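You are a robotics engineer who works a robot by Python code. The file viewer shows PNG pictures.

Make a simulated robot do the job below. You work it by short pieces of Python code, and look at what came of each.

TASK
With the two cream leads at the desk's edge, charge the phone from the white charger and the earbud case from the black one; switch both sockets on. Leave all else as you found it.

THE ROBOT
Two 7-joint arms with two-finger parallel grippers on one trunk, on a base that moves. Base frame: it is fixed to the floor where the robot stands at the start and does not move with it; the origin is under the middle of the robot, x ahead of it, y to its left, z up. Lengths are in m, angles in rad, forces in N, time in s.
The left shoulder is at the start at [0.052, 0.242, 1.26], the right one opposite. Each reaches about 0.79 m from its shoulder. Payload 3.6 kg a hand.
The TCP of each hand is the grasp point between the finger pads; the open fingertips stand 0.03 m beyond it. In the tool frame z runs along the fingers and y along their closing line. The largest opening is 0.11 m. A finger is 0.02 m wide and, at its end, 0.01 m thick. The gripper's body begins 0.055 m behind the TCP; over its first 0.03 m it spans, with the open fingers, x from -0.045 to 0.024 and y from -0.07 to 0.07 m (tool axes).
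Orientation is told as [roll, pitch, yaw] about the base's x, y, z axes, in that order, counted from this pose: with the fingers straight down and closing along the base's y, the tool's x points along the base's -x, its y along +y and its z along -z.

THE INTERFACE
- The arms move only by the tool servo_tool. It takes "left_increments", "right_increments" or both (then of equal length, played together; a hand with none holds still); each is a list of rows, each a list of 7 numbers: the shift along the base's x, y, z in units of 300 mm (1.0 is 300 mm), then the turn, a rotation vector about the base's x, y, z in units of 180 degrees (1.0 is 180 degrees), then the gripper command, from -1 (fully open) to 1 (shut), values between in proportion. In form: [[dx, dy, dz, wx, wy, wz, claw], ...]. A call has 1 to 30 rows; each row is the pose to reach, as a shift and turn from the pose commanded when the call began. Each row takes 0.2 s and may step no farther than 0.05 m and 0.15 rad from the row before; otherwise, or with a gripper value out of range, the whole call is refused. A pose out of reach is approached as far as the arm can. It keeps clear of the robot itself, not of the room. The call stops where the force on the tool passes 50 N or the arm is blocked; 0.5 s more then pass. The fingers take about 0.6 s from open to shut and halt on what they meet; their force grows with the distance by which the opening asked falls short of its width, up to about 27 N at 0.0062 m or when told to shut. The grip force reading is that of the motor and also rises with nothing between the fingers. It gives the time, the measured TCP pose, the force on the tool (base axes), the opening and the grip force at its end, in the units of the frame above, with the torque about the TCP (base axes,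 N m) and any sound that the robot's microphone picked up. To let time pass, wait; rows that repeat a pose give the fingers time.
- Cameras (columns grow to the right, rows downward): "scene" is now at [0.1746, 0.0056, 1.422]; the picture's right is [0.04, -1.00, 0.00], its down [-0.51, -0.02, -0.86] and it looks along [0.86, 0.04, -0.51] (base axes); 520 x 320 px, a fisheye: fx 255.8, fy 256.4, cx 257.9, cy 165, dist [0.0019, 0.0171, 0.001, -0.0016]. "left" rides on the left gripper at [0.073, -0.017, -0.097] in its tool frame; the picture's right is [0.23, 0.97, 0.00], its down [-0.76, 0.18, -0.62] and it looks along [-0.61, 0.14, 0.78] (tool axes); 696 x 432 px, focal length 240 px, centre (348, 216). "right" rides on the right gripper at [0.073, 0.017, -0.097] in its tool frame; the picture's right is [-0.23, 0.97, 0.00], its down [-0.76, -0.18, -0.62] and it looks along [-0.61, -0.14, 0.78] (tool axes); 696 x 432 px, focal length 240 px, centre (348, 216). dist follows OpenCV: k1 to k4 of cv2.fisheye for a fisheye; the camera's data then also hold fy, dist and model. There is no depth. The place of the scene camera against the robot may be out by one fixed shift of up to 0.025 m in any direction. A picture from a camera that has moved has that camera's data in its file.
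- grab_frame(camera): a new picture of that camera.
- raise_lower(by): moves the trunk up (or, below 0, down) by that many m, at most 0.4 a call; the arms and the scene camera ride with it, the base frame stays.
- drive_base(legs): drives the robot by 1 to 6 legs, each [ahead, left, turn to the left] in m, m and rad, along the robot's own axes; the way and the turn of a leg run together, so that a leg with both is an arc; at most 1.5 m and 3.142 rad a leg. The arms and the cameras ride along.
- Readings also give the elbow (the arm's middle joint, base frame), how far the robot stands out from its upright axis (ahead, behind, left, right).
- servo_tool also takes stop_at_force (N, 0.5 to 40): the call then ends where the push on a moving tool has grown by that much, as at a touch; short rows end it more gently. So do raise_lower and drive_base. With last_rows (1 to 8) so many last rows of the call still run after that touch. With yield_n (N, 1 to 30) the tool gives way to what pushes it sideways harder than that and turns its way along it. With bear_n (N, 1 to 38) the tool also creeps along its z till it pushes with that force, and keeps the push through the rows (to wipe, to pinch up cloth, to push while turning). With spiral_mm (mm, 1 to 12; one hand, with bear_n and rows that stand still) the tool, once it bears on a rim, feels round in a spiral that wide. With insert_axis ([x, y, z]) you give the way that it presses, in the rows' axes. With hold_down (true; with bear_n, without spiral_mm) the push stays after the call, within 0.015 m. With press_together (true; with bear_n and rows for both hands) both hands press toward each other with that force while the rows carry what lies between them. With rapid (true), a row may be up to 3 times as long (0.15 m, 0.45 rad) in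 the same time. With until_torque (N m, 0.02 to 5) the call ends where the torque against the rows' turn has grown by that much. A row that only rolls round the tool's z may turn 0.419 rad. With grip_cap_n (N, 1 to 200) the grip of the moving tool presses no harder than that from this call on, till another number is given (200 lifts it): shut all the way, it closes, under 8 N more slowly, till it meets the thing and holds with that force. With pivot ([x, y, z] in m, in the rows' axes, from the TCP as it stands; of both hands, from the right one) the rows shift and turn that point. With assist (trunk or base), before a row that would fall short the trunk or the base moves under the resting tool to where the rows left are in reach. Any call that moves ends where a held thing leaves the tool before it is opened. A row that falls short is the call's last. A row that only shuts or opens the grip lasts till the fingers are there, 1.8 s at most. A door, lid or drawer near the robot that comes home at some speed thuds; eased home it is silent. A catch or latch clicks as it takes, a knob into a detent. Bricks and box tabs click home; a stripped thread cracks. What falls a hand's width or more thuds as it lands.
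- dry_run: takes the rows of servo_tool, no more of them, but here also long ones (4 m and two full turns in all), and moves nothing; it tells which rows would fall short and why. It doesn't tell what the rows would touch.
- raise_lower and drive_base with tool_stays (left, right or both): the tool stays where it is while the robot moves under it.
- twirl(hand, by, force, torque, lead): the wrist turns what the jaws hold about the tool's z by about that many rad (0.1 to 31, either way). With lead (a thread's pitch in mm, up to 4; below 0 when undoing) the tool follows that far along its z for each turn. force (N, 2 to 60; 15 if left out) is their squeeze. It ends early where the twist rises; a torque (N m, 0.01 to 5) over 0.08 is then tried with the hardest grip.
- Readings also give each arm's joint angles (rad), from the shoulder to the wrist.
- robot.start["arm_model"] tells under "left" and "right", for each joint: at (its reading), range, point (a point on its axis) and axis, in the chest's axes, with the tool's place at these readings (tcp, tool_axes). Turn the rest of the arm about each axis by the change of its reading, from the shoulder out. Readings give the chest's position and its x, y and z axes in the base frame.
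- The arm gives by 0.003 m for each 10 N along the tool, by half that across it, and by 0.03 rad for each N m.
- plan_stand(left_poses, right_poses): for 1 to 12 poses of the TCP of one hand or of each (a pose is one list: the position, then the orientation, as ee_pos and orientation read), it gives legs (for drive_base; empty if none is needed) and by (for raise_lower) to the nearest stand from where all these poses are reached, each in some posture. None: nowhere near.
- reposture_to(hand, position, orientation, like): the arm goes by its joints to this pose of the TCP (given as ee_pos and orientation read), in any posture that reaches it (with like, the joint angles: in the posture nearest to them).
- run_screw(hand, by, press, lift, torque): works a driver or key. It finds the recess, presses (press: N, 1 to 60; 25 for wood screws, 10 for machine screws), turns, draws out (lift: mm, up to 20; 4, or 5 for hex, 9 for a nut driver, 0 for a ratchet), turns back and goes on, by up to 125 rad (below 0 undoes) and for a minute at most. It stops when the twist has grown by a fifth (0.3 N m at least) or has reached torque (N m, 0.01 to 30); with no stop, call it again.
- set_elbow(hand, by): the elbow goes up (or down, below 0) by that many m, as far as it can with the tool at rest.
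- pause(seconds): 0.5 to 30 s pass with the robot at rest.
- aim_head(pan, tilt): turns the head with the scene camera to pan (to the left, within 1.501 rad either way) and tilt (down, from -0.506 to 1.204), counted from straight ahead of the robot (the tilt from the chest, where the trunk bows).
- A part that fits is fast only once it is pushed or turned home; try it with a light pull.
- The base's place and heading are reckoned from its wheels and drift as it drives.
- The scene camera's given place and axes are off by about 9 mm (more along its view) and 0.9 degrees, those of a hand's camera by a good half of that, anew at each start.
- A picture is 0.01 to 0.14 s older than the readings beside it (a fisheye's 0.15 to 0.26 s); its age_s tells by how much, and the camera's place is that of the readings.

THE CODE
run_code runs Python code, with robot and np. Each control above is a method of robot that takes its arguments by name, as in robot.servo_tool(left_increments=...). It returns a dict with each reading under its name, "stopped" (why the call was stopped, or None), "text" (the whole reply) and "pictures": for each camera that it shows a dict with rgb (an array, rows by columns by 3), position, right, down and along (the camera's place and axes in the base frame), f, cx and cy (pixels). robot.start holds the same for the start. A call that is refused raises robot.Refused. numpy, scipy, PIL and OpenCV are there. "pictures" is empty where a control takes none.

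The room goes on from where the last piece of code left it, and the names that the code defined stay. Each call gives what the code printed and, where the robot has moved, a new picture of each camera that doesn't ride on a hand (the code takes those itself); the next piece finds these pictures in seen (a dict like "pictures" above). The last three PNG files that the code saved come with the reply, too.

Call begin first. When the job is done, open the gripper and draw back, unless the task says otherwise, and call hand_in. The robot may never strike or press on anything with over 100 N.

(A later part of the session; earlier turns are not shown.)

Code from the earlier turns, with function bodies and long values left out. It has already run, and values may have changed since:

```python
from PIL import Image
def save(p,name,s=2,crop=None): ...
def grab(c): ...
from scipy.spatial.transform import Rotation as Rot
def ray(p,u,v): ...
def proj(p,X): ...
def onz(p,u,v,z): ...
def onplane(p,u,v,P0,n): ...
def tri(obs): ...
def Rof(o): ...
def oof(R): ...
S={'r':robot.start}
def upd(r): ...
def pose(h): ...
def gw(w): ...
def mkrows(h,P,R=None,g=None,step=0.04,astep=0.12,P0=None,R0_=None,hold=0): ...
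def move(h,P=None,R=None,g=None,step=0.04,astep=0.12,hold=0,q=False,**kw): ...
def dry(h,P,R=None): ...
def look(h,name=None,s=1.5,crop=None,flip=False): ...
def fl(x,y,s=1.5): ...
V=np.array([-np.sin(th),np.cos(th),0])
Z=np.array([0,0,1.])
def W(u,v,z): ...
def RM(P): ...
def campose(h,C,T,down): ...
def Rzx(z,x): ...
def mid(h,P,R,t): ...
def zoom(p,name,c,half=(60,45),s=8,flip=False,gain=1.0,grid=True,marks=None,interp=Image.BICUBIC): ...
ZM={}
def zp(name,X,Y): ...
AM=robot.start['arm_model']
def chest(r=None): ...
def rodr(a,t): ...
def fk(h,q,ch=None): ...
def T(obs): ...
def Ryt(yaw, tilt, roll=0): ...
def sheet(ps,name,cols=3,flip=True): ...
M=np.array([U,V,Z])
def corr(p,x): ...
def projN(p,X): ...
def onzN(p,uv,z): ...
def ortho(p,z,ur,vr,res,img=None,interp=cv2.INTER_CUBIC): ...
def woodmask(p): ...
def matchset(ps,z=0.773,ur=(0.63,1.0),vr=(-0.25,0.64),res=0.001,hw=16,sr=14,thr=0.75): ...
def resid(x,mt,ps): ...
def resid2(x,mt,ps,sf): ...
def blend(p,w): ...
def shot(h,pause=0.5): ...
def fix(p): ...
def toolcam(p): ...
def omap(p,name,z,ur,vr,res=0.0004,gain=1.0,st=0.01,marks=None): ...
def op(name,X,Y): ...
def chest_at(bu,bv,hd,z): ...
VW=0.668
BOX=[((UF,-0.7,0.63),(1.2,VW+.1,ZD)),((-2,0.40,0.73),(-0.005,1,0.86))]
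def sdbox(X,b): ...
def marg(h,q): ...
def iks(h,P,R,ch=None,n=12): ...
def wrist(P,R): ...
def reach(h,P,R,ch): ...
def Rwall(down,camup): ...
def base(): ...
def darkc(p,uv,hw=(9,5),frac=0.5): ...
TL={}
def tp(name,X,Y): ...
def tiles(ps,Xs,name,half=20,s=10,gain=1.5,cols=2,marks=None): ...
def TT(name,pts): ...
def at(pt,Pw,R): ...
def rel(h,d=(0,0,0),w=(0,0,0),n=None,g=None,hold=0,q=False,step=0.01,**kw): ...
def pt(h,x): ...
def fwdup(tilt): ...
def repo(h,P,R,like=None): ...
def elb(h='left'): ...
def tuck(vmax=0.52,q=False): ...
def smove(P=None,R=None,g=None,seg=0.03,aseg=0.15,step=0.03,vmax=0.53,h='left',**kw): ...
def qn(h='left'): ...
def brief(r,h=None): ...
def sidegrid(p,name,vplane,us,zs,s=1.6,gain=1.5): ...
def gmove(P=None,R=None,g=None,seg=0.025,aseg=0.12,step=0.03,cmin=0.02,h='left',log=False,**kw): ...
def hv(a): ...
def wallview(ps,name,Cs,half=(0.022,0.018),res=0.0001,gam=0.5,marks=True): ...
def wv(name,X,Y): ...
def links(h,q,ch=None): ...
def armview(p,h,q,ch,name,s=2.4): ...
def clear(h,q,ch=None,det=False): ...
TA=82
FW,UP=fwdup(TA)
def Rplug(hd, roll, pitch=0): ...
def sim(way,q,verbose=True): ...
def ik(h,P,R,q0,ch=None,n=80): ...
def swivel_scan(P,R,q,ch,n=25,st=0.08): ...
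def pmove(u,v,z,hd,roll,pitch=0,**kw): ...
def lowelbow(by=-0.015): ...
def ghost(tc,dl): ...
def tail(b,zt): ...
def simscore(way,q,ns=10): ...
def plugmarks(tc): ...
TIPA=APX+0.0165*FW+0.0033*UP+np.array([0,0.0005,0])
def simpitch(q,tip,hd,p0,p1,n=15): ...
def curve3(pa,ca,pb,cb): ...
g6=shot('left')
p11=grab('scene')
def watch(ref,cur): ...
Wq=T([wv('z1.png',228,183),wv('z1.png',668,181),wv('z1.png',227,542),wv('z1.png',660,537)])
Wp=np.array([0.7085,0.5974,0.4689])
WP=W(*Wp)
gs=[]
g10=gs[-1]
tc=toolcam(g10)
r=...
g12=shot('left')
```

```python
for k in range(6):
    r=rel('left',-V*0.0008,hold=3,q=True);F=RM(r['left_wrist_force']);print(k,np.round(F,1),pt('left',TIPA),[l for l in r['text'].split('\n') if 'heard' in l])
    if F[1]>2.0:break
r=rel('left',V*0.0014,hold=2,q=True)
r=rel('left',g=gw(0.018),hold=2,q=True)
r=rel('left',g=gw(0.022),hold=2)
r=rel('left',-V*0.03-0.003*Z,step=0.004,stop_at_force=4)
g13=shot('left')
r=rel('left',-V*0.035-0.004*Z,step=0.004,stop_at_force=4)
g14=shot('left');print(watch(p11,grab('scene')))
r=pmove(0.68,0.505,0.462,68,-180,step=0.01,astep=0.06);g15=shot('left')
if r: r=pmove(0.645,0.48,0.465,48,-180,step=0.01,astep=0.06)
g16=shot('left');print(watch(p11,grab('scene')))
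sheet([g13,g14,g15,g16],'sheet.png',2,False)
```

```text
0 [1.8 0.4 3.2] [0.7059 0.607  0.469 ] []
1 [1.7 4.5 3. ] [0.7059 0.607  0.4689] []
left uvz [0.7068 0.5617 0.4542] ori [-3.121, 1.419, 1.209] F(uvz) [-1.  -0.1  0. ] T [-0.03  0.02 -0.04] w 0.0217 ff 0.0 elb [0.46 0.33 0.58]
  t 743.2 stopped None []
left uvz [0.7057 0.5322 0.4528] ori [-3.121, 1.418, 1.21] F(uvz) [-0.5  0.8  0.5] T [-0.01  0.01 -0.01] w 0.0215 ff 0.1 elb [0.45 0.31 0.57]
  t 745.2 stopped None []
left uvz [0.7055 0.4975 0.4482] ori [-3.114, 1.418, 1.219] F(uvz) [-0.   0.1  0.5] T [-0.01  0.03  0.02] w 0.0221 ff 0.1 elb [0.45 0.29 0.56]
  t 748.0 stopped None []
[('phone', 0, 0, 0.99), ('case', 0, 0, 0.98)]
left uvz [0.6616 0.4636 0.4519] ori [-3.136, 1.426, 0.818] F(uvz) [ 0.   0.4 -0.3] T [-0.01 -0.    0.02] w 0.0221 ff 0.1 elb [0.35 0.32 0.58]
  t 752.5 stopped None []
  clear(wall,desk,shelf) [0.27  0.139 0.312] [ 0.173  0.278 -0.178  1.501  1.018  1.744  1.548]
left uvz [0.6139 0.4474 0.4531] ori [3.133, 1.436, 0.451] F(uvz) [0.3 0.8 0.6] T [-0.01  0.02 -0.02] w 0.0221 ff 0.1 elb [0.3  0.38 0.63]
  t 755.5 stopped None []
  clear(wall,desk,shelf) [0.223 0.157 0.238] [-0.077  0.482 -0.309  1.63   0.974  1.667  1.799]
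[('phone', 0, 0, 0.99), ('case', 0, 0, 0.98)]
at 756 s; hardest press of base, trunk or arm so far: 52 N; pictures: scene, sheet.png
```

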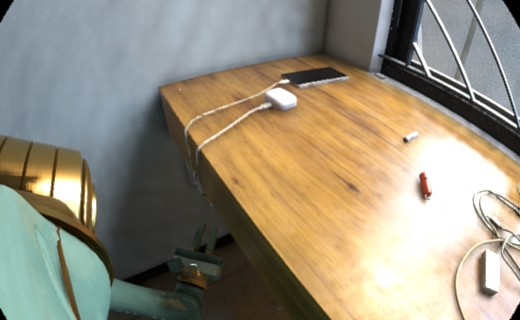

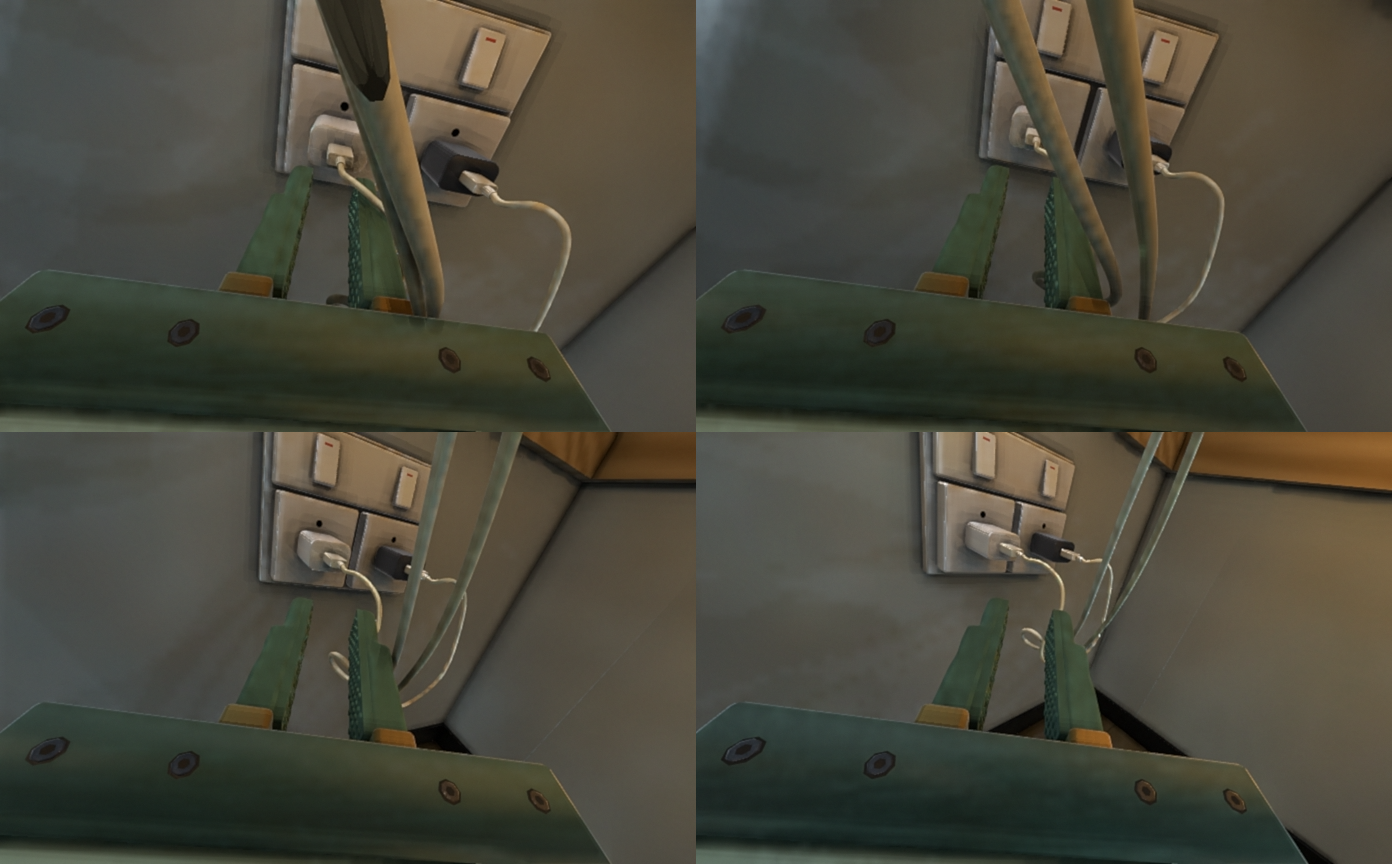

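```python
SW1=W(0.707,0.645,0.535);SW2=W(0.801,0.645,0.535)
def tiles2(ps,Xs,name,half=36,s=7,gain=1.6,cols=2):
    ims=[]
    for p,X in zip(ps,Xs):
        zoom(p,'/tmp/t.bmp',proj(p,X),(half,half),s,False,gain);ims.append((np.array(Image.open('/tmp/t.bmp')),ZM['/tmp/t.bmp']))
    n=ims[0][0].shape[0];TL[name]=([i[1] for i in ims],cols,n,ps);a=[i[0] for i in ims]
    while len(a)%cols:a.append(a[0]*0)
    Image.fromarray(np.vstack([np.hstack(a[i:i+cols]) for i in range(0,len(a),cols)])).save(name)
tiles2([g6,g16,g15,g14],[SW1]*4,'z1.png',42,6)
tiles2([g6,g16,g14,g12],[SW2]*4,'z2.png',42,6)
```

```text
at 756 s; hardest press of base, trunk or arm so far: 52 N; pictures: z1.png, z2.png
```

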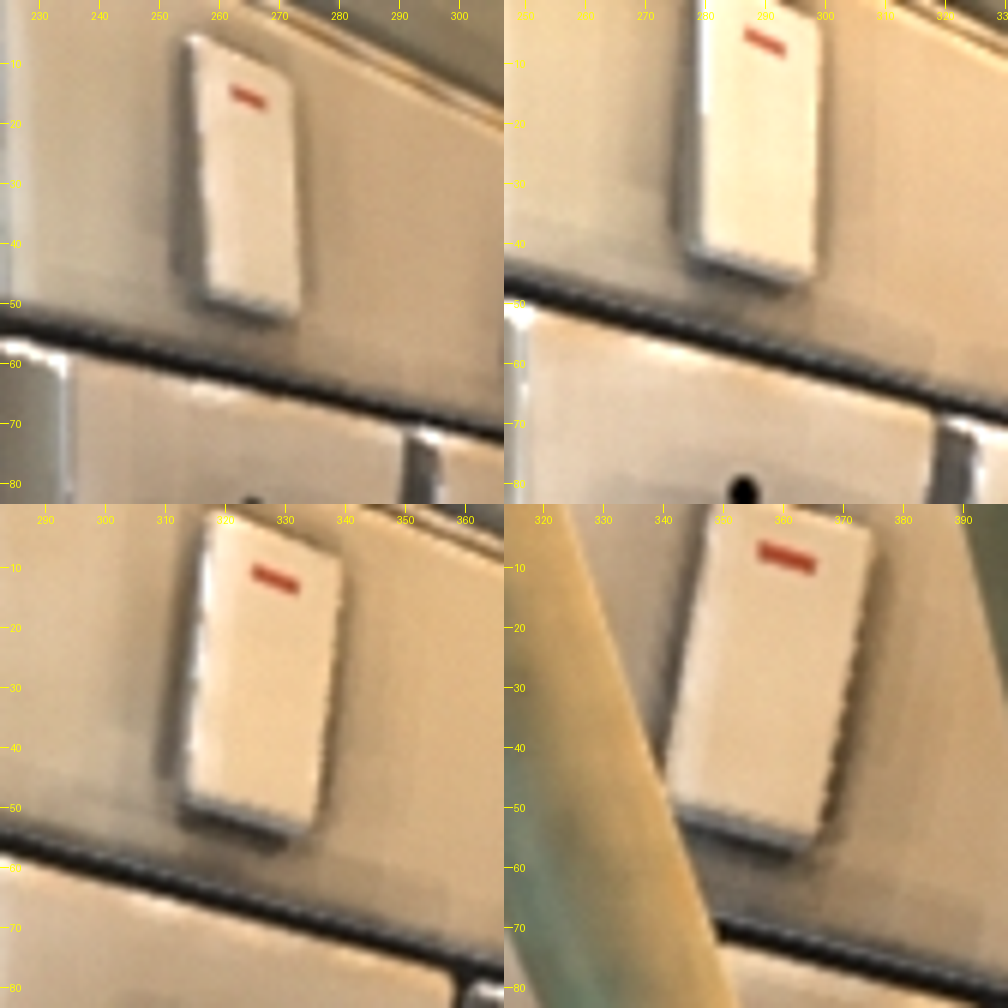

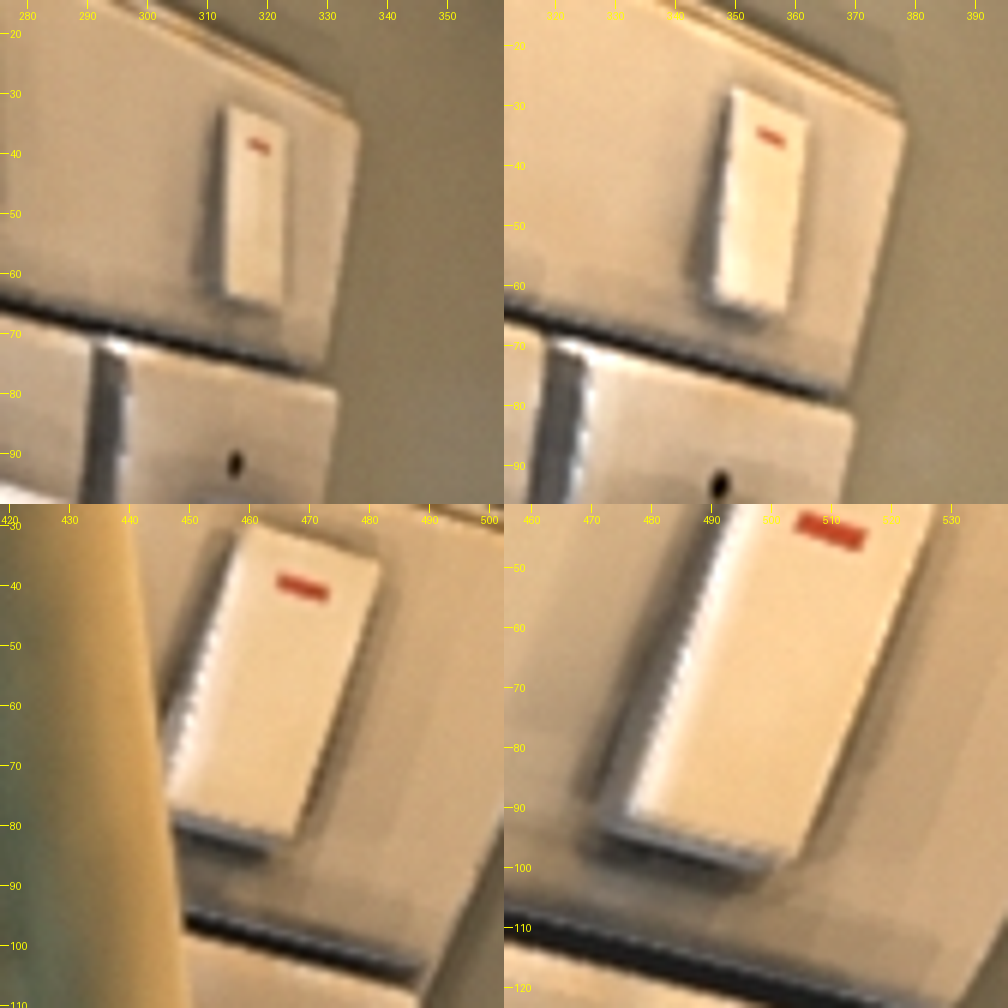

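```python
import inspect
for nm,pp in [('z1.png',[(248,97),(765,43),(275,579),(788,557)]),('z1.png',[(300,316),(812,275),(312,830),(820,838)]),('z1.png',[(210,292),(700,250),(192,797),(675,808)]),
  ('z2.png',[(259,146),(771,137),(303,588),(830,531)]),('z2.png',[(281,305),(786,310),(296,838),(797,858)]),('z2.png',[(229,293),(720,295),(175,808),(635,815)])]:
    try:
        print(nm, TT(nm,pp))
    except Exception as e:
        print('err',e)
```

```text
z1.png (array([0.7068, 0.6471, 0.555 ]), [array([0.5, 0.3]), array([-0.4, -0.4]), array([-0.4, -0.7]), array([0.4, 0.9])])
z1.png (array([0.7181, 0.6441, 0.5259]), [array([ 0.2, -0.4]), array([-0.2,  0.6]), array([-0.1, -1. ]), array([-0.1,  1. ])])
z1.png (array([0.6979, 0.6455, 0.5252]), [array([0., 0.]), array([ 0.3, -0.1]), array([-0.6, -0.6]), array([0.2, 0.8])])
z2.png (array([0.7991, 0.6464, 0.5552]), [array([ 0.3, -0.1]), array([-0.4, -0.2]), array([-0.4,  0.2]), array([0.7, 0.2])])
z2.png (array([0.8101, 0.6428, 0.5268]), [array([ 0.1, -0.4]), array([-0.3,  0.2]), array([-0.6,  0. ]), array([1. , 0.3])])
z2.png (array([0.7908, 0.6434, 0.5263]), [array([ 0.1, -0.5]), array([-0.2, -0.3]), array([-1. ,  0.2]), array([1.2, 1.2])])
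at 756 s; hardest press of base, trunk or arm so far: 52 N; pictures: none, as the robot has not moved
```

View /tmp/z1.png

```text
The path /tmp/z1.png does not exist. Please provide a valid path.
```

```python
import os
print(os.getcwd())
pL=shot('left'); save(pL,'cur.png') if 'save' in globals() else None
im=Image.open('z1.png'); im.save('z1b.png'); im=Image.open('z2.png'); im.save('z2b.png')
print(BOX, VW, TA, FW, TIPA)
print(np.round(AM['left']['range'],2))
```

```text
/workdir/runs/start0
[((0.62, -0.7, 0.63), (1.2, 0.768, 0.7593)), ((-2, 0.4, 0.73), (-0.005, 1, 0.86))] 0.668 82 [-0.1392  0.      0.9903] [0.0044 0.0005 0.0459]
[[-1.15  2.97]
 [-0.4   2.57]
 [-2.57  2.57]
 [ 0.03  2.51]
 [-2.86  2.86]
 [-2.86  2.86]
 [-3.    3.  ]]
at 757 s; hardest press of base, trunk or arm so far: 52 N; pictures: scene, cur.png, z1b.png, z2b.png
```

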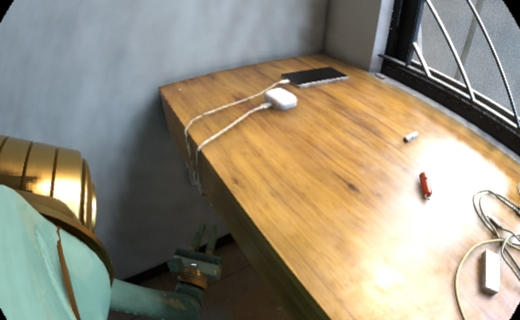

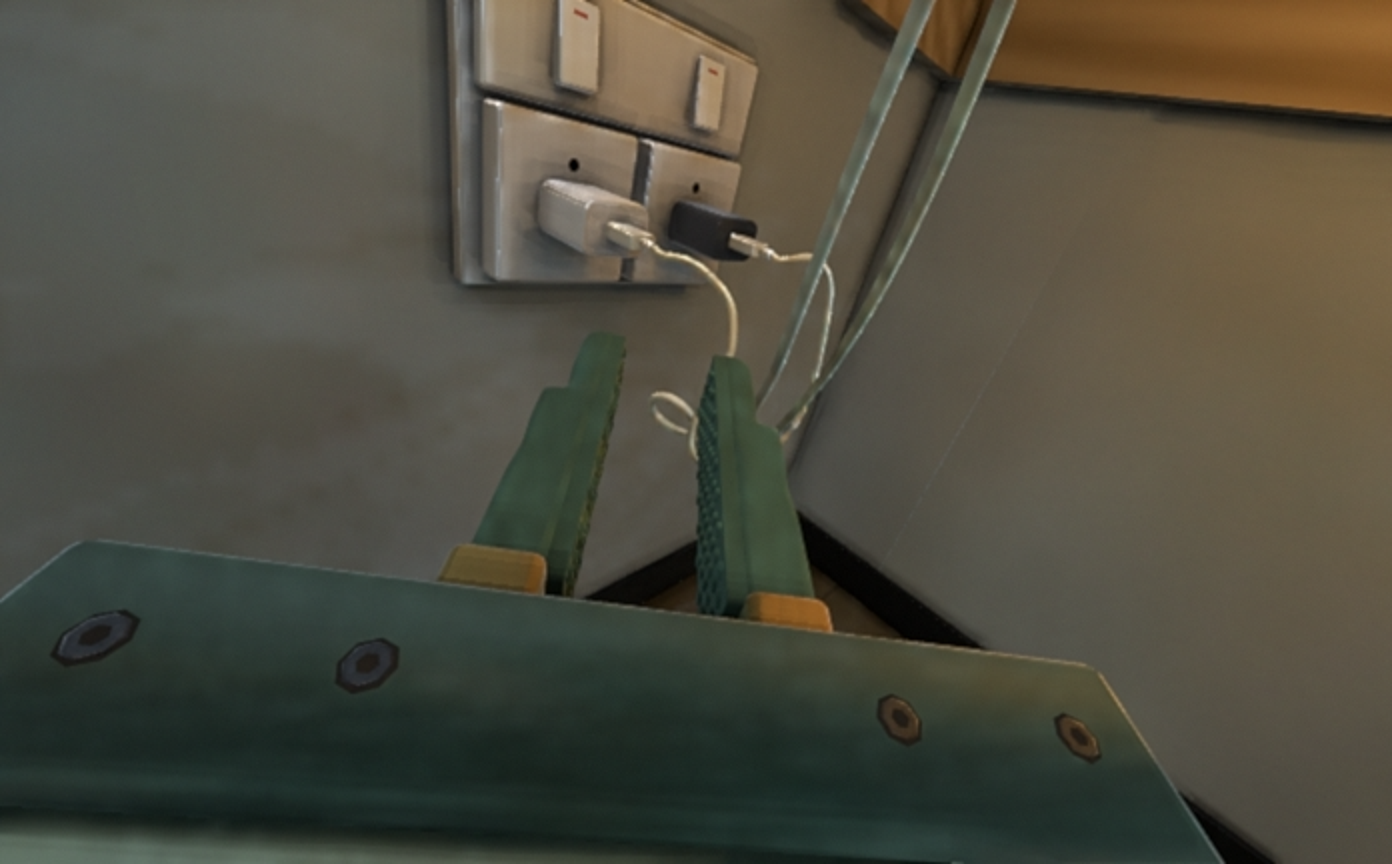

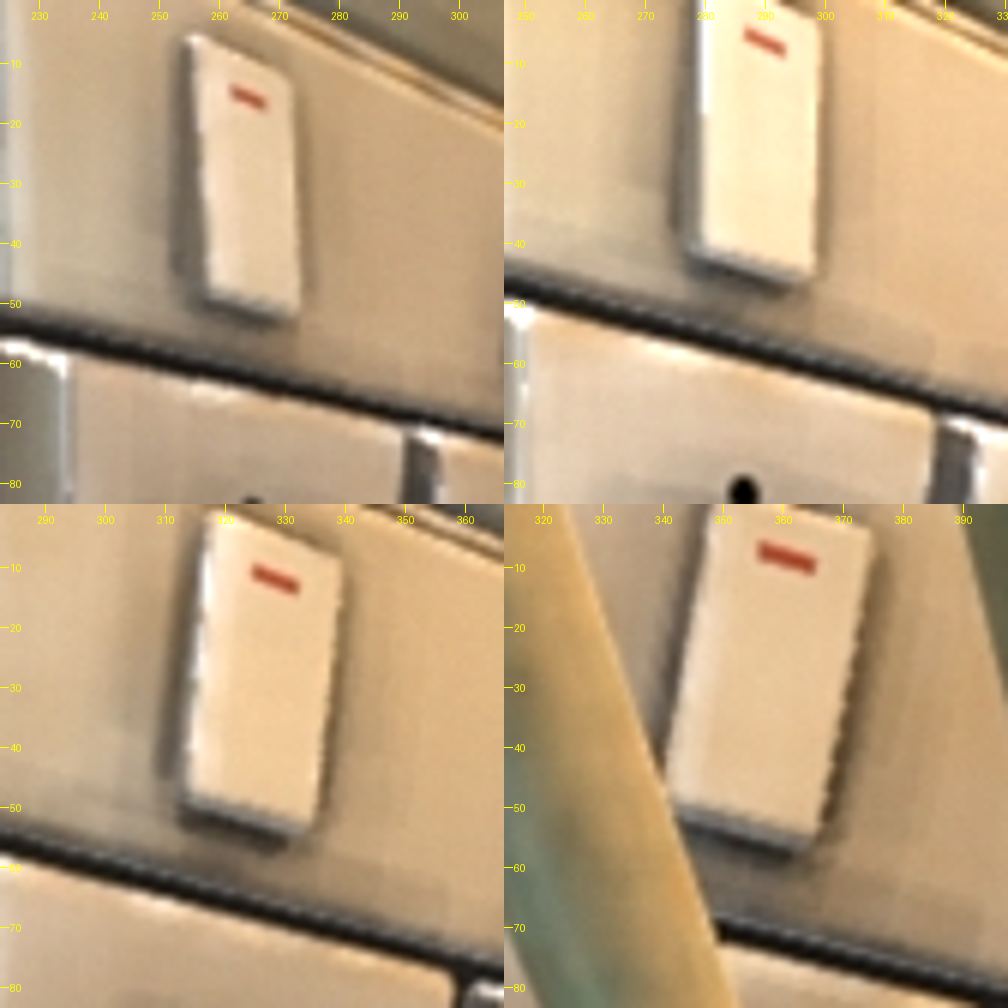

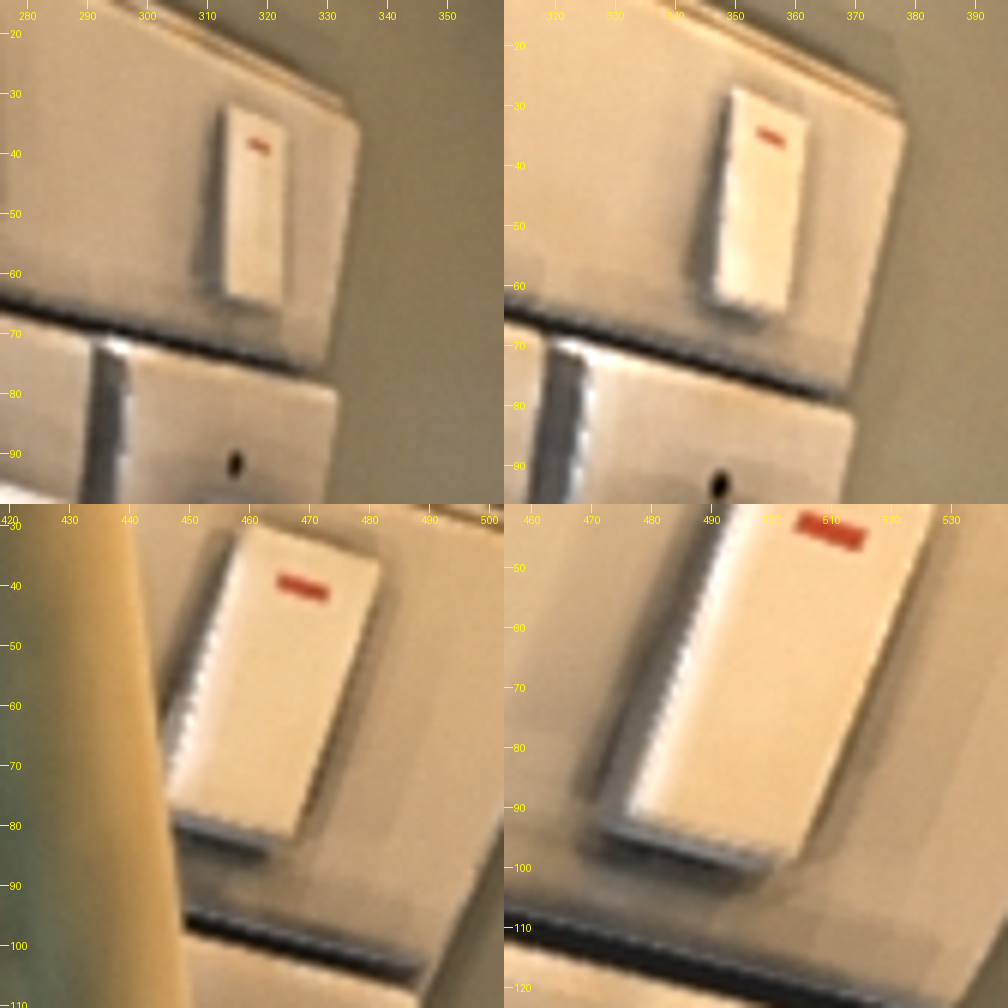

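```python
def boxpts(lo,hi,st=0.005):
    g=[np.linspace(a,b,max(2,int(np.ceil((b-a)/st))+1)) for a,b in zip(lo,hi)]
    X=np.stack(np.meshgrid(*g,indexing='ij'),-1).reshape(-1,3)
    on=((np.abs(X-lo)<1e-9)|(np.abs(X-hi)<1e-9)).any(1);return X[on]
def handpts(w):
    d={}
    f=[];t=[]
    for s in (1,-1):
        a,b=sorted((s*w/2,s*(w/2+0.01)));t.append(boxpts((-0.01,a,0.008),(0.01,b,0.03),0.003))
        a,b=sorted((s*w/2,s*(w/2+0.016)));f.append(boxpts((-0.011,a,-0.055),(0.011,b,0.008)))
    d['tip']=np.vstack(t);d['fing']=np.vstack(f)
    d['body']=boxpts((-0.045,-0.07,-0.085),(0.024,0.07,-0.055))
    an=np.linspace(0,2*np.pi,48);zz=np.arange(-0.2,-0.085,0.006)
    d['rear']=np.array([[0.048*np.cos(a),0.048*np.sin(a),z] for a in an for z in zz])
    d['cam']=boxpts((0.03,-0.045,-0.135),(0.11,0.02,-0.08))
    return d
OB={'wall':((0,0.668,0),(2,1,2)),'back':((0.65,0.659,0.415),(0.86,0.7,0.595)),'swpl':((0.66,0.651,0.517),(0.85,0.7,0.585)),'sock':((0.66,0.642,0.425),(0.85,0.7,0.517)),
 'chW':((0.688,0.597,0.455),(0.726,0.65,0.484)),'chB':((0.783,0.597,0.455),(0.821,0.65,0.484)),'plW':((0.698,0.55,0.463),(0.716,0.6,0.475)),'plB':((0.793,0.55,0.463),(0.811,0.6,0.475)),
 'rkW':((0.698,0.643,0.525),(0.718,0.66,0.562)),'rkB':((0.79,0.643,0.525),(0.81,0.66,0.562)),'apron':((0.616,-0.7,0.631),(0.642,0.67,0.76)),'side':((0.616,0.62,0.631),(1.2,0.67,0.76)),'strand':((0.62,0.385,0.45),(0.665,0.43,0.63))}
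def hclear(P,R,w,thr=0.03):
    out=[]
    for k,X in handpts(w).items():
        Xr=(P+X@R.T)@M.T
        for o,bx in OB.items():
            d=sdbox(Xr,bx).min()
            if d<thr: out.append((round(float(d)*1000),k,o))
    return sorted(out)
def Rsw(hd,roll,up):
    # camera on top, heading hd, pitched up by 'up', rolled so that the left side rises
    zf=hv(hd)*np.cos(np.radians(up))+Z*np.sin(np.radians(up));x=Z-zf*(Z@zf);x/=np.linalg.norm(x)
    x=Rot.from_rotvec(zf*np.radians(roll)).apply(x);return np.stack([x,np.cross(zf,x),zf],1)
WO=0.10
def CN(w=WO): return np.array([-0.01,-(w/2+0.01),0.03])
p,Rc=pose('left');print(np.round(M@Rc,2),np.round(M@Rsw(48,0,8),2))
print('now',hclear(p,Rc,0.022))
q=qn()
for nm,u in (('W',0.709),('B',0.802)):
  for hd,roll,up in ((25,15,0),(25,15,10),(25,20,12),(30,20,5),(25,25,0),(20,20,0),(30,25,0),(25,20,-4)):
    R=Rsw(hd,roll,up);P=at(CN(),W(u,0.647,0.531),R);qq=ik('left',P,R,q)
    print(nm,hd,roll,up,np.round(RM(P),3),[c for c in hclear(P,R,WO,0.022) if c[1]!='tip'],None if qq is None else (np.round(qq,2),np.round(RM(fk('left',qq)[2][3]),2),np.round(clear('left',qq,det=True),3)))
```

```text
[[-0.09  0.74  0.66]
 [-0.1  -0.67  0.74]
 [ 0.99  0.    0.14]] [[-0.09  0.74  0.66]
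 [-0.1  -0.67  0.74]
 [ 0.99  0.    0.14]]
now [(-6, 'fing', 'strand'), (8, 'tip', 'strand'), (13, 'body', 'strand')]
W 25 15 0 [0.707 0.579 0.525] [(-12, 'cam', 'apron'), (8, 'fing', 'swpl'), (10, 'fing', 'rkW'), (14, 'fing', 'sock'), (16, 'fing', 'back')] (array([-0.2 ,  1.15, -0.21,  1.68,  1.43,  1.26,  2.03]), array([0.36, 0.53, 0.76]), array([0.065, 0.053, 0.301]))
W 25 15 10 [0.709 0.58  0.52 ] [(8, 'fing', 'swpl'), (9, 'cam', 'apron'), (9, 'fing', 'sock'), (10, 'fing', 'rkW'), (16, 'fing', 'back')] (array([-0.04,  1.01, -0.29,  1.51,  1.17,  1.36,  2.09]), array([0.36, 0.5 , 0.72]), array([0.086, 0.079, 0.297]))
W 25 20 12 [0.71  0.581 0.514] [(8, 'fing', 'swpl'), (9, 'fing', 'sock'), (10, 'fing', 'rkW'), (15, 'fing', 'plW'), (16, 'fing', 'back'), (18, 'cam', 'apron'), (21, 'body', 'plW')] (array([ 0.01,  0.97, -0.3 ,  1.44,  1.1 ,  1.38,  2.04]), array([0.36, 0.5 , 0.7 ]), array([0.084, 0.089, 0.297]))
W 30 20 5 [0.714 0.581 0.517] [(2, 'cam', 'apron'), (10, 'fing', 'rkW'), (10, 'fing', 'swpl'), (12, 'fing', 'sock'), (18, 'fing', 'back'), (21, 'body', 'plW'), (21, 'fing', 'plW')] (array([-0.07,  1.  , -0.23,  1.6 ,  1.36,  1.28,  1.88]), array([0.36, 0.5 , 0.72]), array([0.089, 0.068, 0.292]))
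W 25 25 0 [0.707 0.581 0.515] [(-2, 'cam', 'apron'), (8, 'fing', 'swpl'), (10, 'fing', 'rkW'), (12, 'fing', 'plW'), (13, 'fing', 'sock'), (16, 'fing', 'back')] (array([-0.16,  1.1 , -0.22,  1.63,  1.39,  1.23,  1.88]), array([0.36, 0.52, 0.75]), array([0.071, 0.063, 0.297]))
W 20 20 0 [0.701 0.581 0.52 ] [(-8, 'cam', 'apron'), (6, 'fing', 'swpl'), (10, 'fing', 'rkW'), (13, 'fing', 'sock'), (14, 'fing', 'back'), (20, 'fing', 'plW')] (array([-0.21,  1.18, -0.25,  1.62,  1.32,  1.26,  2.07]), array([0.37, 0.53, 0.76]), array([0.06 , 0.061, 0.306]))
W 30 25 0 [0.712 0.581 0.515] [(-2, 'cam', 'apron'), (10, 'fing', 'rkW'), (10, 'fing', 'swpl'), (14, 'fing', 'sock'), (15, 'fing', 'plW'), (18, 'fing', 'back')] (array([-0.12,  1.04, -0.2 ,  1.66,  1.48,  1.22,  1.76]), array([0.36, 0.51, 0.73]), array([0.081, 0.06 , 0.291]))
W 25 20 -4 [0.706 0.58  0.522] [(-13, 'cam', 'apron'), (8, 'fing', 'swpl'), (9, 'fing', 'rkW'), (15, 'fing', 'sock'), (16, 'fing', 'back')] (array([-0.25,  1.18, -0.18,  1.71,  1.52,  1.21,  1.93]), array([0.37, 0.53, 0.77]), array([0.059, 0.047, 0.304]))
B 25 15 0 [0.8   0.579 0.525] [(3, 'rear', 'plW'), (7, 'body', 'chW'), (7, 'body', 'plW'), (8, 'fing', 'swpl'), (9, 'fing', 'rkB'), (14, 'body', 'sock'), (14, 'fing', 'sock'), (16, 'fing', 'back'), (21, 'body', 'rkW'), (21, 'rear', 'strand')] (array([ 0.21,  1.05, -0.34,  1.52,  1.56,  0.99,  1.98]), array([0.41, 0.51, 0.71]), array([0.081, 0.033, 0.337]))
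B 25 15 10 [0.802 0.58  0.52 ] [(-7, 'body', 'chW'), (-5, 'rear', 'plW'), (-3, 'body', 'plW'), (8, 'fing', 'swpl'), (9, 'fing', 'rkB'), (9, 'fing', 'sock'), (11, 'body', 'sock'), (12, 'rear', 'chW'), (16, 'fing', 'back')] (array([ 0.32,  0.94, -0.41,  1.35,  1.25,  1.14,  2.11]), array([0.42, 0.49, 0.68]), array([0.086, 0.057, 0.349]))
B 25 20 12 [0.803 0.581 0.514] [(-11, 'body', 'chW'), (-4, 'body', 'plW'), (-4, 'rear', 'plW'), (8, 'body', 'sock'), (8, 'fing', 'swpl'), (8, 'rear', 'chW'), (9, 'fing', 'rkB'), (9, 'fing', 'sock'), (15, 'fing', 'plB'), (16, 'fing', 'back')] (array([ 0.36,  0.9 , -0.42,  1.27,  1.17,  1.17,  2.07]), array([0.42, 0.48, 0.67]), array([0.084, 0.064, 0.355]))
B 30 20 5 [0.807 0.581 0.517] [(-4, 'rear', 'plW'), (1, 'body', 'chW'), (2, 'body', 'plW'), (10, 'fing', 'rkB'), (10, 'fing', 'swpl'), (10, 'rear', 'strand'), (12, 'fing', 'sock'), (18, 'body', 'sock'), (18, 'fing', 'back'), (20, 'fing', 'plB'), (21, 'rear', 'chW')] (array([ 0.3 ,  0.92, -0.34,  1.43,  1.45,  1.06,  1.85]), array([0.41, 0.49, 0.68]), array([0.097, 0.048, 0.345]))
B 25 25 0 [0.8   0.581 0.515] [(-5, 'rear', 'plW'), (-1, 'body', 'plW'), (3, 'body', 'chW'), (8, 'fing', 'swpl'), (9, 'body', 'sock'), (9, 'fing', 'rkB'), (12, 'fing', 'plB'), (13, 'fing', 'sock'), (16, 'fing', 'back'), (16, 'rear', 'chW'), (18, 'body', 'rkW')] (array([ 0.23,  1.02, -0.35,  1.48,  1.51,  0.97,  1.84]), array([0.41, 0.5 , 0.7 ]), array([0.086, 0.041, 0.337]))
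B 20 20 0 [0.794 0.581 0.52 ] [(-3, 'rear', 'plW'), (-2, 'body', 'plW'), (3, 'body', 'chW'), (4, 'body', 'sock'), (6, 'fing', 'swpl'), (9, 'fing', 'rkB'), (12, 'body', 'rkW'), (12, 'rear', 'chW'), (13, 'fing', 'sock'), (14, 'fing', 'back'), (17, 'body', 'swpl'), (19, 'fing', 'rkW'), (20, 'fing', 'plB'), (21, 'body', 'back')] (array([ 0.2 ,  1.09, -0.38,  1.48,  1.43,  0.98,  2.06]), array([0.41, 0.51, 0.72]), array([0.075, 0.04 , 0.339]))
B 30 25 0 [0.805 0.581 0.515] [(-2, 'rear', 'plW'), (4, 'body', 'plW'), (6, 'body', 'chW'), (10, 'fing', 'rkB'), (10, 'fing', 'swpl'), (10, 'rear', 'strand'), (14, 'fing', 'plB'), (14, 'fing', 'sock'), (17, 'body', 'sock'), (18, 'fing', 'back')] (array([ 0.26,  0.96, -0.31,  1.49,  1.6 ,  0.99,  1.7 ]), array([0.41, 0.49, 0.69]), array([0.096, 0.038, 0.339]))
B 25 20 -4 [0.799 0.58  0.522] [(6, 'rear', 'plW'), (8, 'body', 'plW'), (8, 'fing', 'rkB'), (8, 'fing', 'swpl'), (11, 'body', 'chW'), (12, 'body', 'sock'), (15, 'fing', 'sock'), (16, 'fing', 'back'), (18, 'body', 'rkW')] (array([ 0.18,  1.08, -0.32,  1.56,  1.67,  0.93,  1.85]), array([0.41, 0.51, 0.72]), array([0.076, 0.026, 0.335]))
at 757 s; hardest press of base, trunk or arm so far: 52 N; pictures: none, as the robot has not moved
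```

```python
HP={w:handpts(w) for w in (0,0.02,0.03,0.04,0.05,0.06,0.08,0.10)}
def evalp(u,hd,roll,up,w,zc=0.531):
    R=Rsw(hd,roll,up);H=HP[w];Rr=M@R
    cs=np.array([[x,s*y,0.03] for x in (-0.01,0.01) for s in (1,-1) for y in (w/2,w/2+0.01)]);best=None
    for s in (1,-1):
        c=cs[np.sign(cs[:,1]+1e-9*s)==s];c=c[np.argmax((c@Rr.T)[:,1]-1e-6*(c@Rr.T)[:,2])]
        P=np.array([u,0.6475,zc])-Rr@c;res={}
        X=P+H['tip']@Rr.T
        # tips against the flipped rocker's upper part and the plates
        on=(np.abs(X[:,0]-u)<0.014)&(X[:,2]>0.541)&(X[:,2]<0.566)
        res['upper']=(0.6455+(0.5435-X[on,2])*0.105-X[on,1]).min()*8 if on.any() else 0.05
        res['tipsock']=sdbox(X,OB['sock']).min()*2.5;res['tipsw']=(sdbox(X,OB['swpl']).min()-0.003)*1000+0.02
        orock='rkW' if u>0.75 else 'rkB'
        res['tiprk']=sdbox(X,OB[orock]).min()*1.5
        for k in ('fing','body','rear','cam'):
            X=P+H[k]@Rr.T
            for o,bx in OB.items():
                d=sdbox(X,bx).min()
                if k=='fing' and o in('swpl','sock','back','rkW','rkB'): d*=2.5
                if o=='strand': d=d+0.012
                res[k+'-'+o]=d
        m=min(res,key=res.get)
        if best is None or res[m]>best[0]: best=(res[m],m,c,P)
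    return best
import time;t0=time.time()
rng=np.random.default_rng(0)
for w in HP: HP[w]={k:(v if k=='tip' else v[::3]) for k,v in HP[w].items()}
res=[]
while time.time()-t0<40:
    a=(rng.uniform(20,60),rng.uniform(0,180),rng.uniform(-12,12),float(rng.choice(list(HP))))
    b=evalp(0.802,*a);res.append((b[0],b[1],a,b[2],b[3]))
res.sort(key=lambda x:-x[0]);print(len(res))
for r_ in res[:25]: print(round(r_[0]*1000,1),r_[1],np.round(r_[2],2),r_[3],np.round(r_[4],3))
print('camera on top')
for r_ in [x for x in res if x[2][1]<50][:10]: print(round(r_[0]*1000,1),r_[1],np.round(r_[2],2),r_[3],np.round(r_[4],3))
```

```text
6739
25.4 tipsock [ 56.87 105.67  -4.75   0.04] [-0.01  0.03  0.03] [0.802 0.615 0.56 ]
24.9 tipsock [ 56.54 106.9   -8.01   0.04] [-0.01  0.03  0.03] [0.803 0.616 0.561]
24.2 fing-side [ 58.07 102.95  -3.63   0.05] [-0.01   0.035  0.03 ] [0.802 0.615 0.565]
23.4 rear-apron [ 52.38 106.49  -3.87   0.05] [-0.01   0.035  0.03 ] [0.8   0.614 0.564]
22.3 body-chW [ 53.42 108.64  -0.87   0.05] [-0.01   0.035  0.03 ] [0.801 0.611 0.561]
22.2 tipsock [ 58.65 109.83  -7.7    0.04] [-0.01  0.03  0.03] [0.805 0.615 0.56 ]
21.9 rear-strand [ 42.04 113.57   6.43   0.1 ] [-0.01  0.06  0.03] [0.798 0.599 0.578]
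21.9 tipsock [ 45.46 113.62   5.79   0.08] [-0.01  0.05  0.03] [0.799 0.603 0.57 ]
21.8 body-chW [ 50.44 109.18  -4.38   0.04] [-0.01  0.03  0.03] [0.799 0.614 0.558]
21.7 body-chW [ 46.68 112.51   0.09   0.06] [-0.01  0.04  0.03] [0.799 0.609 0.564]
21.5 body-chW [ 49.61 111.62   1.46   0.06] [-0.01  0.04  0.03] [0.8   0.608 0.564]
21.3 fing-side [ 50.48 109.98  -0.73   0.06] [-0.01  0.04  0.03] [0.801 0.61  0.566]
21.0 tipsock [ 59.23 111.79 -10.02   0.03] [-0.01   0.025  0.03 ] [0.805 0.616 0.555]
20.8 tipsock [ 59.88 108.66   8.92   0.1 ] [-0.01  0.06  0.03] [0.808 0.6   0.579]
20.7 body-rkW [ 39.87 116.57   2.95   0.08] [-0.01  0.05  0.03] [0.797 0.603 0.57 ]
20.4 fing-side [ 42.1  106.91   8.36   0.1 ] [-0.01  0.06  0.03] [0.792 0.602 0.581]
20.3 tipsock [ 53.48 114.05  -2.69   0.04] [-0.01  0.03  0.03] [0.802 0.612 0.556]
20.2 rear-apron [ 52.72 113.73 -10.4    0.03] [-0.01   0.025  0.03 ] [0.801 0.615 0.555]
20.0 body-rkW [ 37.29 112.89   5.71   0.1 ] [-0.01  0.06  0.03] [0.794 0.6   0.579]
19.9 tipsock [ 52.94 115.96  -6.91   0.03] [-0.01   0.025  0.03 ] [0.801 0.613 0.553]
19.8 tipsock [ 52.29 116.37  -7.1    0.06] [-0.01  0.04  0.03] [0.807 0.611 0.566]
19.8 tipsock [ 54.71 113.21   0.59   0.06] [-0.01  0.04  0.03] [0.805 0.608 0.564]
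19.7 rear-apron [ 51.21 106.61  -5.78   0.04] [-0.01  0.03  0.03] [0.799 0.615 0.56 ]
19.7 body-chW [ 39.49 119.61   4.25   0.08] [-0.01  0.05  0.03] [0.798 0.601 0.567]
19.6 body-plB [ 58.99 105.9    4.39   0.06] [-0.01  0.04  0.03] [0.803 0.609 0.564]
camera on top
17.5 rear-plW [39.42 30.17 -8.23  0.06] [-0.01 -0.04  0.03] [0.803 0.597 0.524]
17.1 fing-plB [41.19 32.1  -9.58  0.06] [-0.01 -0.04  0.03] [0.804 0.597 0.523]
17.1 upper [41.84 29.81 -8.15  0.05] [-0.01  -0.035  0.03 ] [0.803 0.601 0.527]
17.0 upper [ 43.71  33.76 -11.97   0.06] [-0.01 -0.04  0.03] [0.806 0.597 0.524]
17.0 body-rkW [46.27 35.23 -9.03  0.02] [-0.01 -0.02  0.03] [0.797 0.61  0.532]
16.0 fing-chB [44.74 31.92 -6.92  0.04] [-0.01 -0.03  0.03] [0.802 0.604 0.527]
16.0 fing-plB [37.45 28.31 -9.54  0.08] [-0.01 -0.05  0.03] [0.806 0.589 0.521]
15.8 upper [46.84 31.43 -7.49  0.06] [-0.01 -0.04  0.03] [0.809 0.598 0.523]
15.7 tipsock [49.76 36.17 -9.96  0.  ] [-0.01 -0.01  0.03] [0.794 0.616 0.538]
15.6 tipsock [49.22 35.54 -8.01  0.  ] [-0.01 -0.01  0.03] [0.793 0.616 0.537]
at 757 s; hardest press of base, trunk or arm so far: 52 N; pictures: none, as the robot has not moved
```

```python
t0=time.time();resW=[]
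while time.time()-t0<25:
    a=(rng.uniform(20,75),rng.choice([rng.uniform(0,50),rng.uniform(85,130)]),rng.uniform(-5,25),float(rng.choice(list(HP))))
    b=evalp(0.709,*a);resW.append((b[0],b[1],a,b[2],b[3]))
resW.sort(key=lambda x:-x[0]);print(len(resW))
for r_ in [x for x in resW if x[2][1]>50][:10]: print(round(r_[0]*1000,1),r_[1],np.round(r_[2],2),r_[3],np.round(r_[4],3))
print('camera on top')
for r_ in [x for x in resW if x[2][1]<50][:10]: print(round(r_[0]*1000,1),r_[1],np.round(r_[2],2),r_[3],np.round(r_[4],3))
q=qn()
for u,a in ((0.802,(50,108,-2,0.05)),(0.802,(45,112,3,0.06)),(0.802,(42,113,6,0.1)),(0.802,(48,110,2,0.06))):
    b=evalp(u,*a);R=Rsw(*a[:3]);P=W(*b[3]);qq=ik('left',P,R,q)
    print(a,np.round(b[3],3),hclear(P,R,a[3],0.03),None if qq is None else (np.round(qq,2),np.round(RM(fk('left',qq)[2][3]),2),np.round(clear('left',qq,det=True),3),np.round(RM(fk('left',qq)[2][5]),3)))
```

```text
4081
20.5 body-apron [43.97 96.43 11.    0.03] [-0.01   0.025  0.03 ] [0.693 0.615 0.549]
20.2 body-apron [41.36 99.11  8.71  0.02] [-0.01  0.02  0.03] [0.693 0.616 0.544]
19.9 rear-strand [ 50.15 109.44  10.32   0.02] [-0.01  0.02  0.03] [0.701 0.612 0.541]
19.9 body-plW [45.99 96.97 11.67  0.03] [-0.01   0.025  0.03 ] [0.695 0.614 0.548]
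19.6 body-plW [43.68 86.6  15.04  0.05] [-0.01   0.035  0.03 ] [0.687 0.615 0.558]
19.3 upper [ 49.64 112.78   7.63   0.  ] [-0.01  0.01  0.03] [0.699 0.616 0.532]
19.2 fing-sock [ 46.54 111.4   14.48   0.04] [-0.01  0.03  0.03] [0.7   0.608 0.547]
19.1 fing-sock [ 39.2  112.22   8.81   0.  ] [-0.01  0.01  0.03] [0.694 0.618 0.532]
19.0 fing-sock [ 43.79 103.68  13.18   0.03] [-0.01   0.025  0.03 ] [0.695 0.613 0.546]
18.9 fing-sock [ 43.48 107.29  12.54   0.03] [-0.01   0.025  0.03 ] [0.696 0.612 0.545]
camera on top
16.6 body-wall [25.72 16.31 13.7   0.05] [-0.01  -0.035  0.03 ] [0.699 0.602 0.524]
16.4 fing-plW [26.19 19.64 13.49  0.1 ] [-0.01 -0.06  0.03] [0.711 0.582 0.514]
14.6 fing-plW [26.13 15.97 15.86  0.08] [-0.01 -0.05  0.03] [0.706 0.59  0.519]
14.3 upper [26.27 13.47 14.39  0.1 ] [-0.01 -0.06  0.03] [0.711 0.581 0.519]
13.9 upper [25.94 13.13 14.58  0.1 ] [-0.01 -0.06  0.03] [0.71  0.581 0.52 ]
13.9 body-wall [21.97 19.59 13.43  0.06] [-0.01 -0.04  0.03] [0.698 0.599 0.52 ]
13.7 cam-apron [22.26 18.58 10.01  0.1 ] [-0.01 -0.06  0.03] [0.706 0.581 0.516]
13.5 cam-apron [29.29 17.16 12.49  0.04] [-0.01 -0.03  0.03] [0.699 0.606 0.525]
13.2 body-plW [29.04 12.55 15.99  0.04] [-0.01 -0.03  0.03] [0.698 0.606 0.526]
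12.9 body-plW [29.25 19.34 14.49  0.03] [-0.01  -0.025  0.03 ] [0.697 0.61  0.525]
(50, 108, -2, 0.05) [0.799 0.612 0.562] [(-4, 'tip', 'rkB'), (4, 'tip', 'swpl'), (10, 'tip', 'sock'), (12, 'fing', 'rkB'), (12, 'tip', 'back'), (13, 'fing', 'sock'), (19, 'fing', 'swpl'), (21, 'body', 'chW'), (21, 'tip', 'wall'), (23, 'rear', 'apron'), (24, 'rear', 'strand'), (26, 'body', 'plW'), (27, 'fing', 'back'), (27, 'fing', 'side')] (array([ 0.26,  0.83, -0.05,  1.65,  1.92,  1.15, -0.33]), array([0.4 , 0.47, 0.66]), array([ 0.101, -0.001,  0.333]), array([0.677, 0.467, 0.569]))
(45, 112, 3, 0.06) [0.797 0.608 0.563] [(-4, 'tip', 'rkB'), (4, 'tip', 'swpl'), (9, 'tip', 'sock'), (10, 'fing', 'rkB'), (11, 'fing', 'sock'), (12, 'tip', 'back'), (16, 'body', 'chW'), (17, 'fing', 'swpl'), (17, 'rear', 'strand'), (18, 'body', 'plW'), (21, 'tip', 'wall'), (23, 'body', 'sock'), (25, 'fing', 'back'), (25, 'fing', 'side'), (26, 'tip', 'side'), (27, 'body', 'rkW')] (array([ 0.22,  0.77,  0.01,  1.62,  1.74,  1.02, -0.23]), array([0.39, 0.46, 0.65]), array([0.097, 0.016, 0.323]), array([0.663, 0.474, 0.553]))
(42, 113, 6, 0.1) [0.798 0.6   0.579] [(-4, 'tip', 'rkB'), (4, 'tip', 'swpl'), (9, 'fing', 'sock'), (9, 'tip', 'sock'), (10, 'fing', 'rkB'), (10, 'rear', 'strand'), (12, 'tip', 'back'), (12, 'tip', 'side'), (15, 'fing', 'swpl'), (21, 'tip', 'wall'), (23, 'fing', 'back'), (25, 'rear', 'apron'), (26, 'body', 'rkW'), (26, 'body', 'sock'), (26, 'fing', 'side'), (29, 'body', 'plW'), (29, 'fing', 'chB'), (30, 'body', 'chW')] (array([ 0.19,  0.76,  0.05,  1.65,  1.66,  0.97, -0.2 ]), array([0.38, 0.46, 0.65]), array([0.1  , 0.007, 0.316]), array([0.657, 0.473, 0.559]))
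(48, 110, 2, 0.06) [0.798 0.609 0.564] [(-4, 'tip', 'rkB'), (4, 'tip', 'swpl'), (10, 'tip', 'sock'), (11, 'fing', 'rkB'), (12, 'fing', 'sock'), (12, 'tip', 'back'), (18, 'fing', 'swpl'), (19, 'body', 'chW'), (21, 'rear', 'strand'), (21, 'tip', 'wall'), (22, 'body', 'plW'), (22, 'fing', 'side'), (25, 'tip', 'side'), (26, 'fing', 'back'), (28, 'body', 'sock')] (array([ 0.25,  0.77, -0.01,  1.63,  1.78,  1.08, -0.28]), array([0.4 , 0.46, 0.65]), array([0.101, 0.012, 0.329]), array([0.671, 0.468, 0.558]))
at 757 s; hardest press of base, trunk or arm so far: 52 N; pictures: none, as the robot has not moved
```

```python
print(np.round(RM(chest()[0]),3), np.round(RM(fk('left',q)[2][1]),3))
cands=[(0.802,(50,108,0,0.05)),(0.802,(45,112,3,0.06)),(0.802,(50,110,5,0.07)),(0.802,(55,106,3,0.06)),(0.802,(40,30,-8,0.06)),(0.802,(49,36,-8,0.0)),(0.709,(44,100,11,0.03)),(0.709,(48,108,11,0.03)),(0.709,(26,19,13,0.1))]
for u,a in cands:
    b=evalp(u,*a);R=Rsw(*a[:3]);P=W(*b[3]);print(u,a,np.round(b[3],3),round(b[0]*1000,1),b[1])
    for bu,bv in ((0.232,0),(0.28,0),(0.28,0.05)):
        ch=chest_at(bu,bv,0,0.886);qq=ik('left',P,R,q,ch)
        if qq is None: print('   none');continue
        sc=swivel_scan(P,R,qq,ch);cl=[clear('left',s,ch,True) for s in sc];i=int(np.argmax([c[:2].min() for c in cl]))
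        print('   ',bu,bv,'def',np.round(RM(fk('left',qq,ch)[2][3]),2),np.round(clear('left',qq,ch,True)[:2],3),'best',np.round(sc[i],2),np.round(RM(fk('left',sc[i],ch)[2][3]),2),np.round(cl[i][:2],3))
```

```text
[0.42  0.002 0.886] [0.436 0.244 0.876]
0.802 (50, 108, 0, 0.05) [0.798 0.611 0.561] 18.7 body-chW
    0.232 0 def [0.4  0.46 0.66] [0.102 0.006] best [ 0.47  0.15  0.6   1.63  1.88  0.35 -0.65] [0.44 0.3  0.57] [0.102 0.011]
    0.28 0 def [0.41 0.47 0.67] [0.102 0.001] best [ 0.24  0.25  0.51  1.74  1.84  0.5  -0.48] [0.42 0.33 0.58] [0.102 0.011]
    0.28 0.05 def [0.4  0.49 0.65] [0.102 0.01 ] best [ 0.29  0.03  0.56  1.85  1.83  0.4  -0.63] [0.43 0.32 0.57] [0.102 0.011]
0.802 (45, 112, 3, 0.06) [0.797 0.608 0.563] 16.0 body-chW
    0.232 0 def [0.39 0.46 0.66] [0.097 0.016] best [ 0.52  0.05  0.75  1.61  1.71  0.05 -0.49] [0.45 0.28 0.57] [0.098 0.016]
    0.28 0 def [0.4  0.46 0.67] [0.097 0.012] best [ 0.37  0.04  0.76  1.72  1.69  0.05 -0.38] [0.45 0.27 0.57] [0.098 0.016]
    0.28 0.05 def [0.39 0.48 0.65] [0.097 0.016] best [ 0.36 -0.11  0.74  1.83  1.69  0.05 -0.49] [0.45 0.28 0.57] [0.098 0.016]
Traceback (most recent call last):
  File "code125", line 4, in <module>
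    b=evalp(u,*a);R=Rsw(*a[:3]);P=W(*b[3]);print(u,a,np.round(b[3],3),round(b[0]*1000,1),b[1])
  File "code123", line 3, in evalp
    R=Rsw(hd,roll,up);H=HP[w];Rr=M@R
                        ~~^^^
KeyError: 0.07
at 757 s; hardest press of base, trunk or arm so far: 52 N; pictures: none, as the robot has not moved
```

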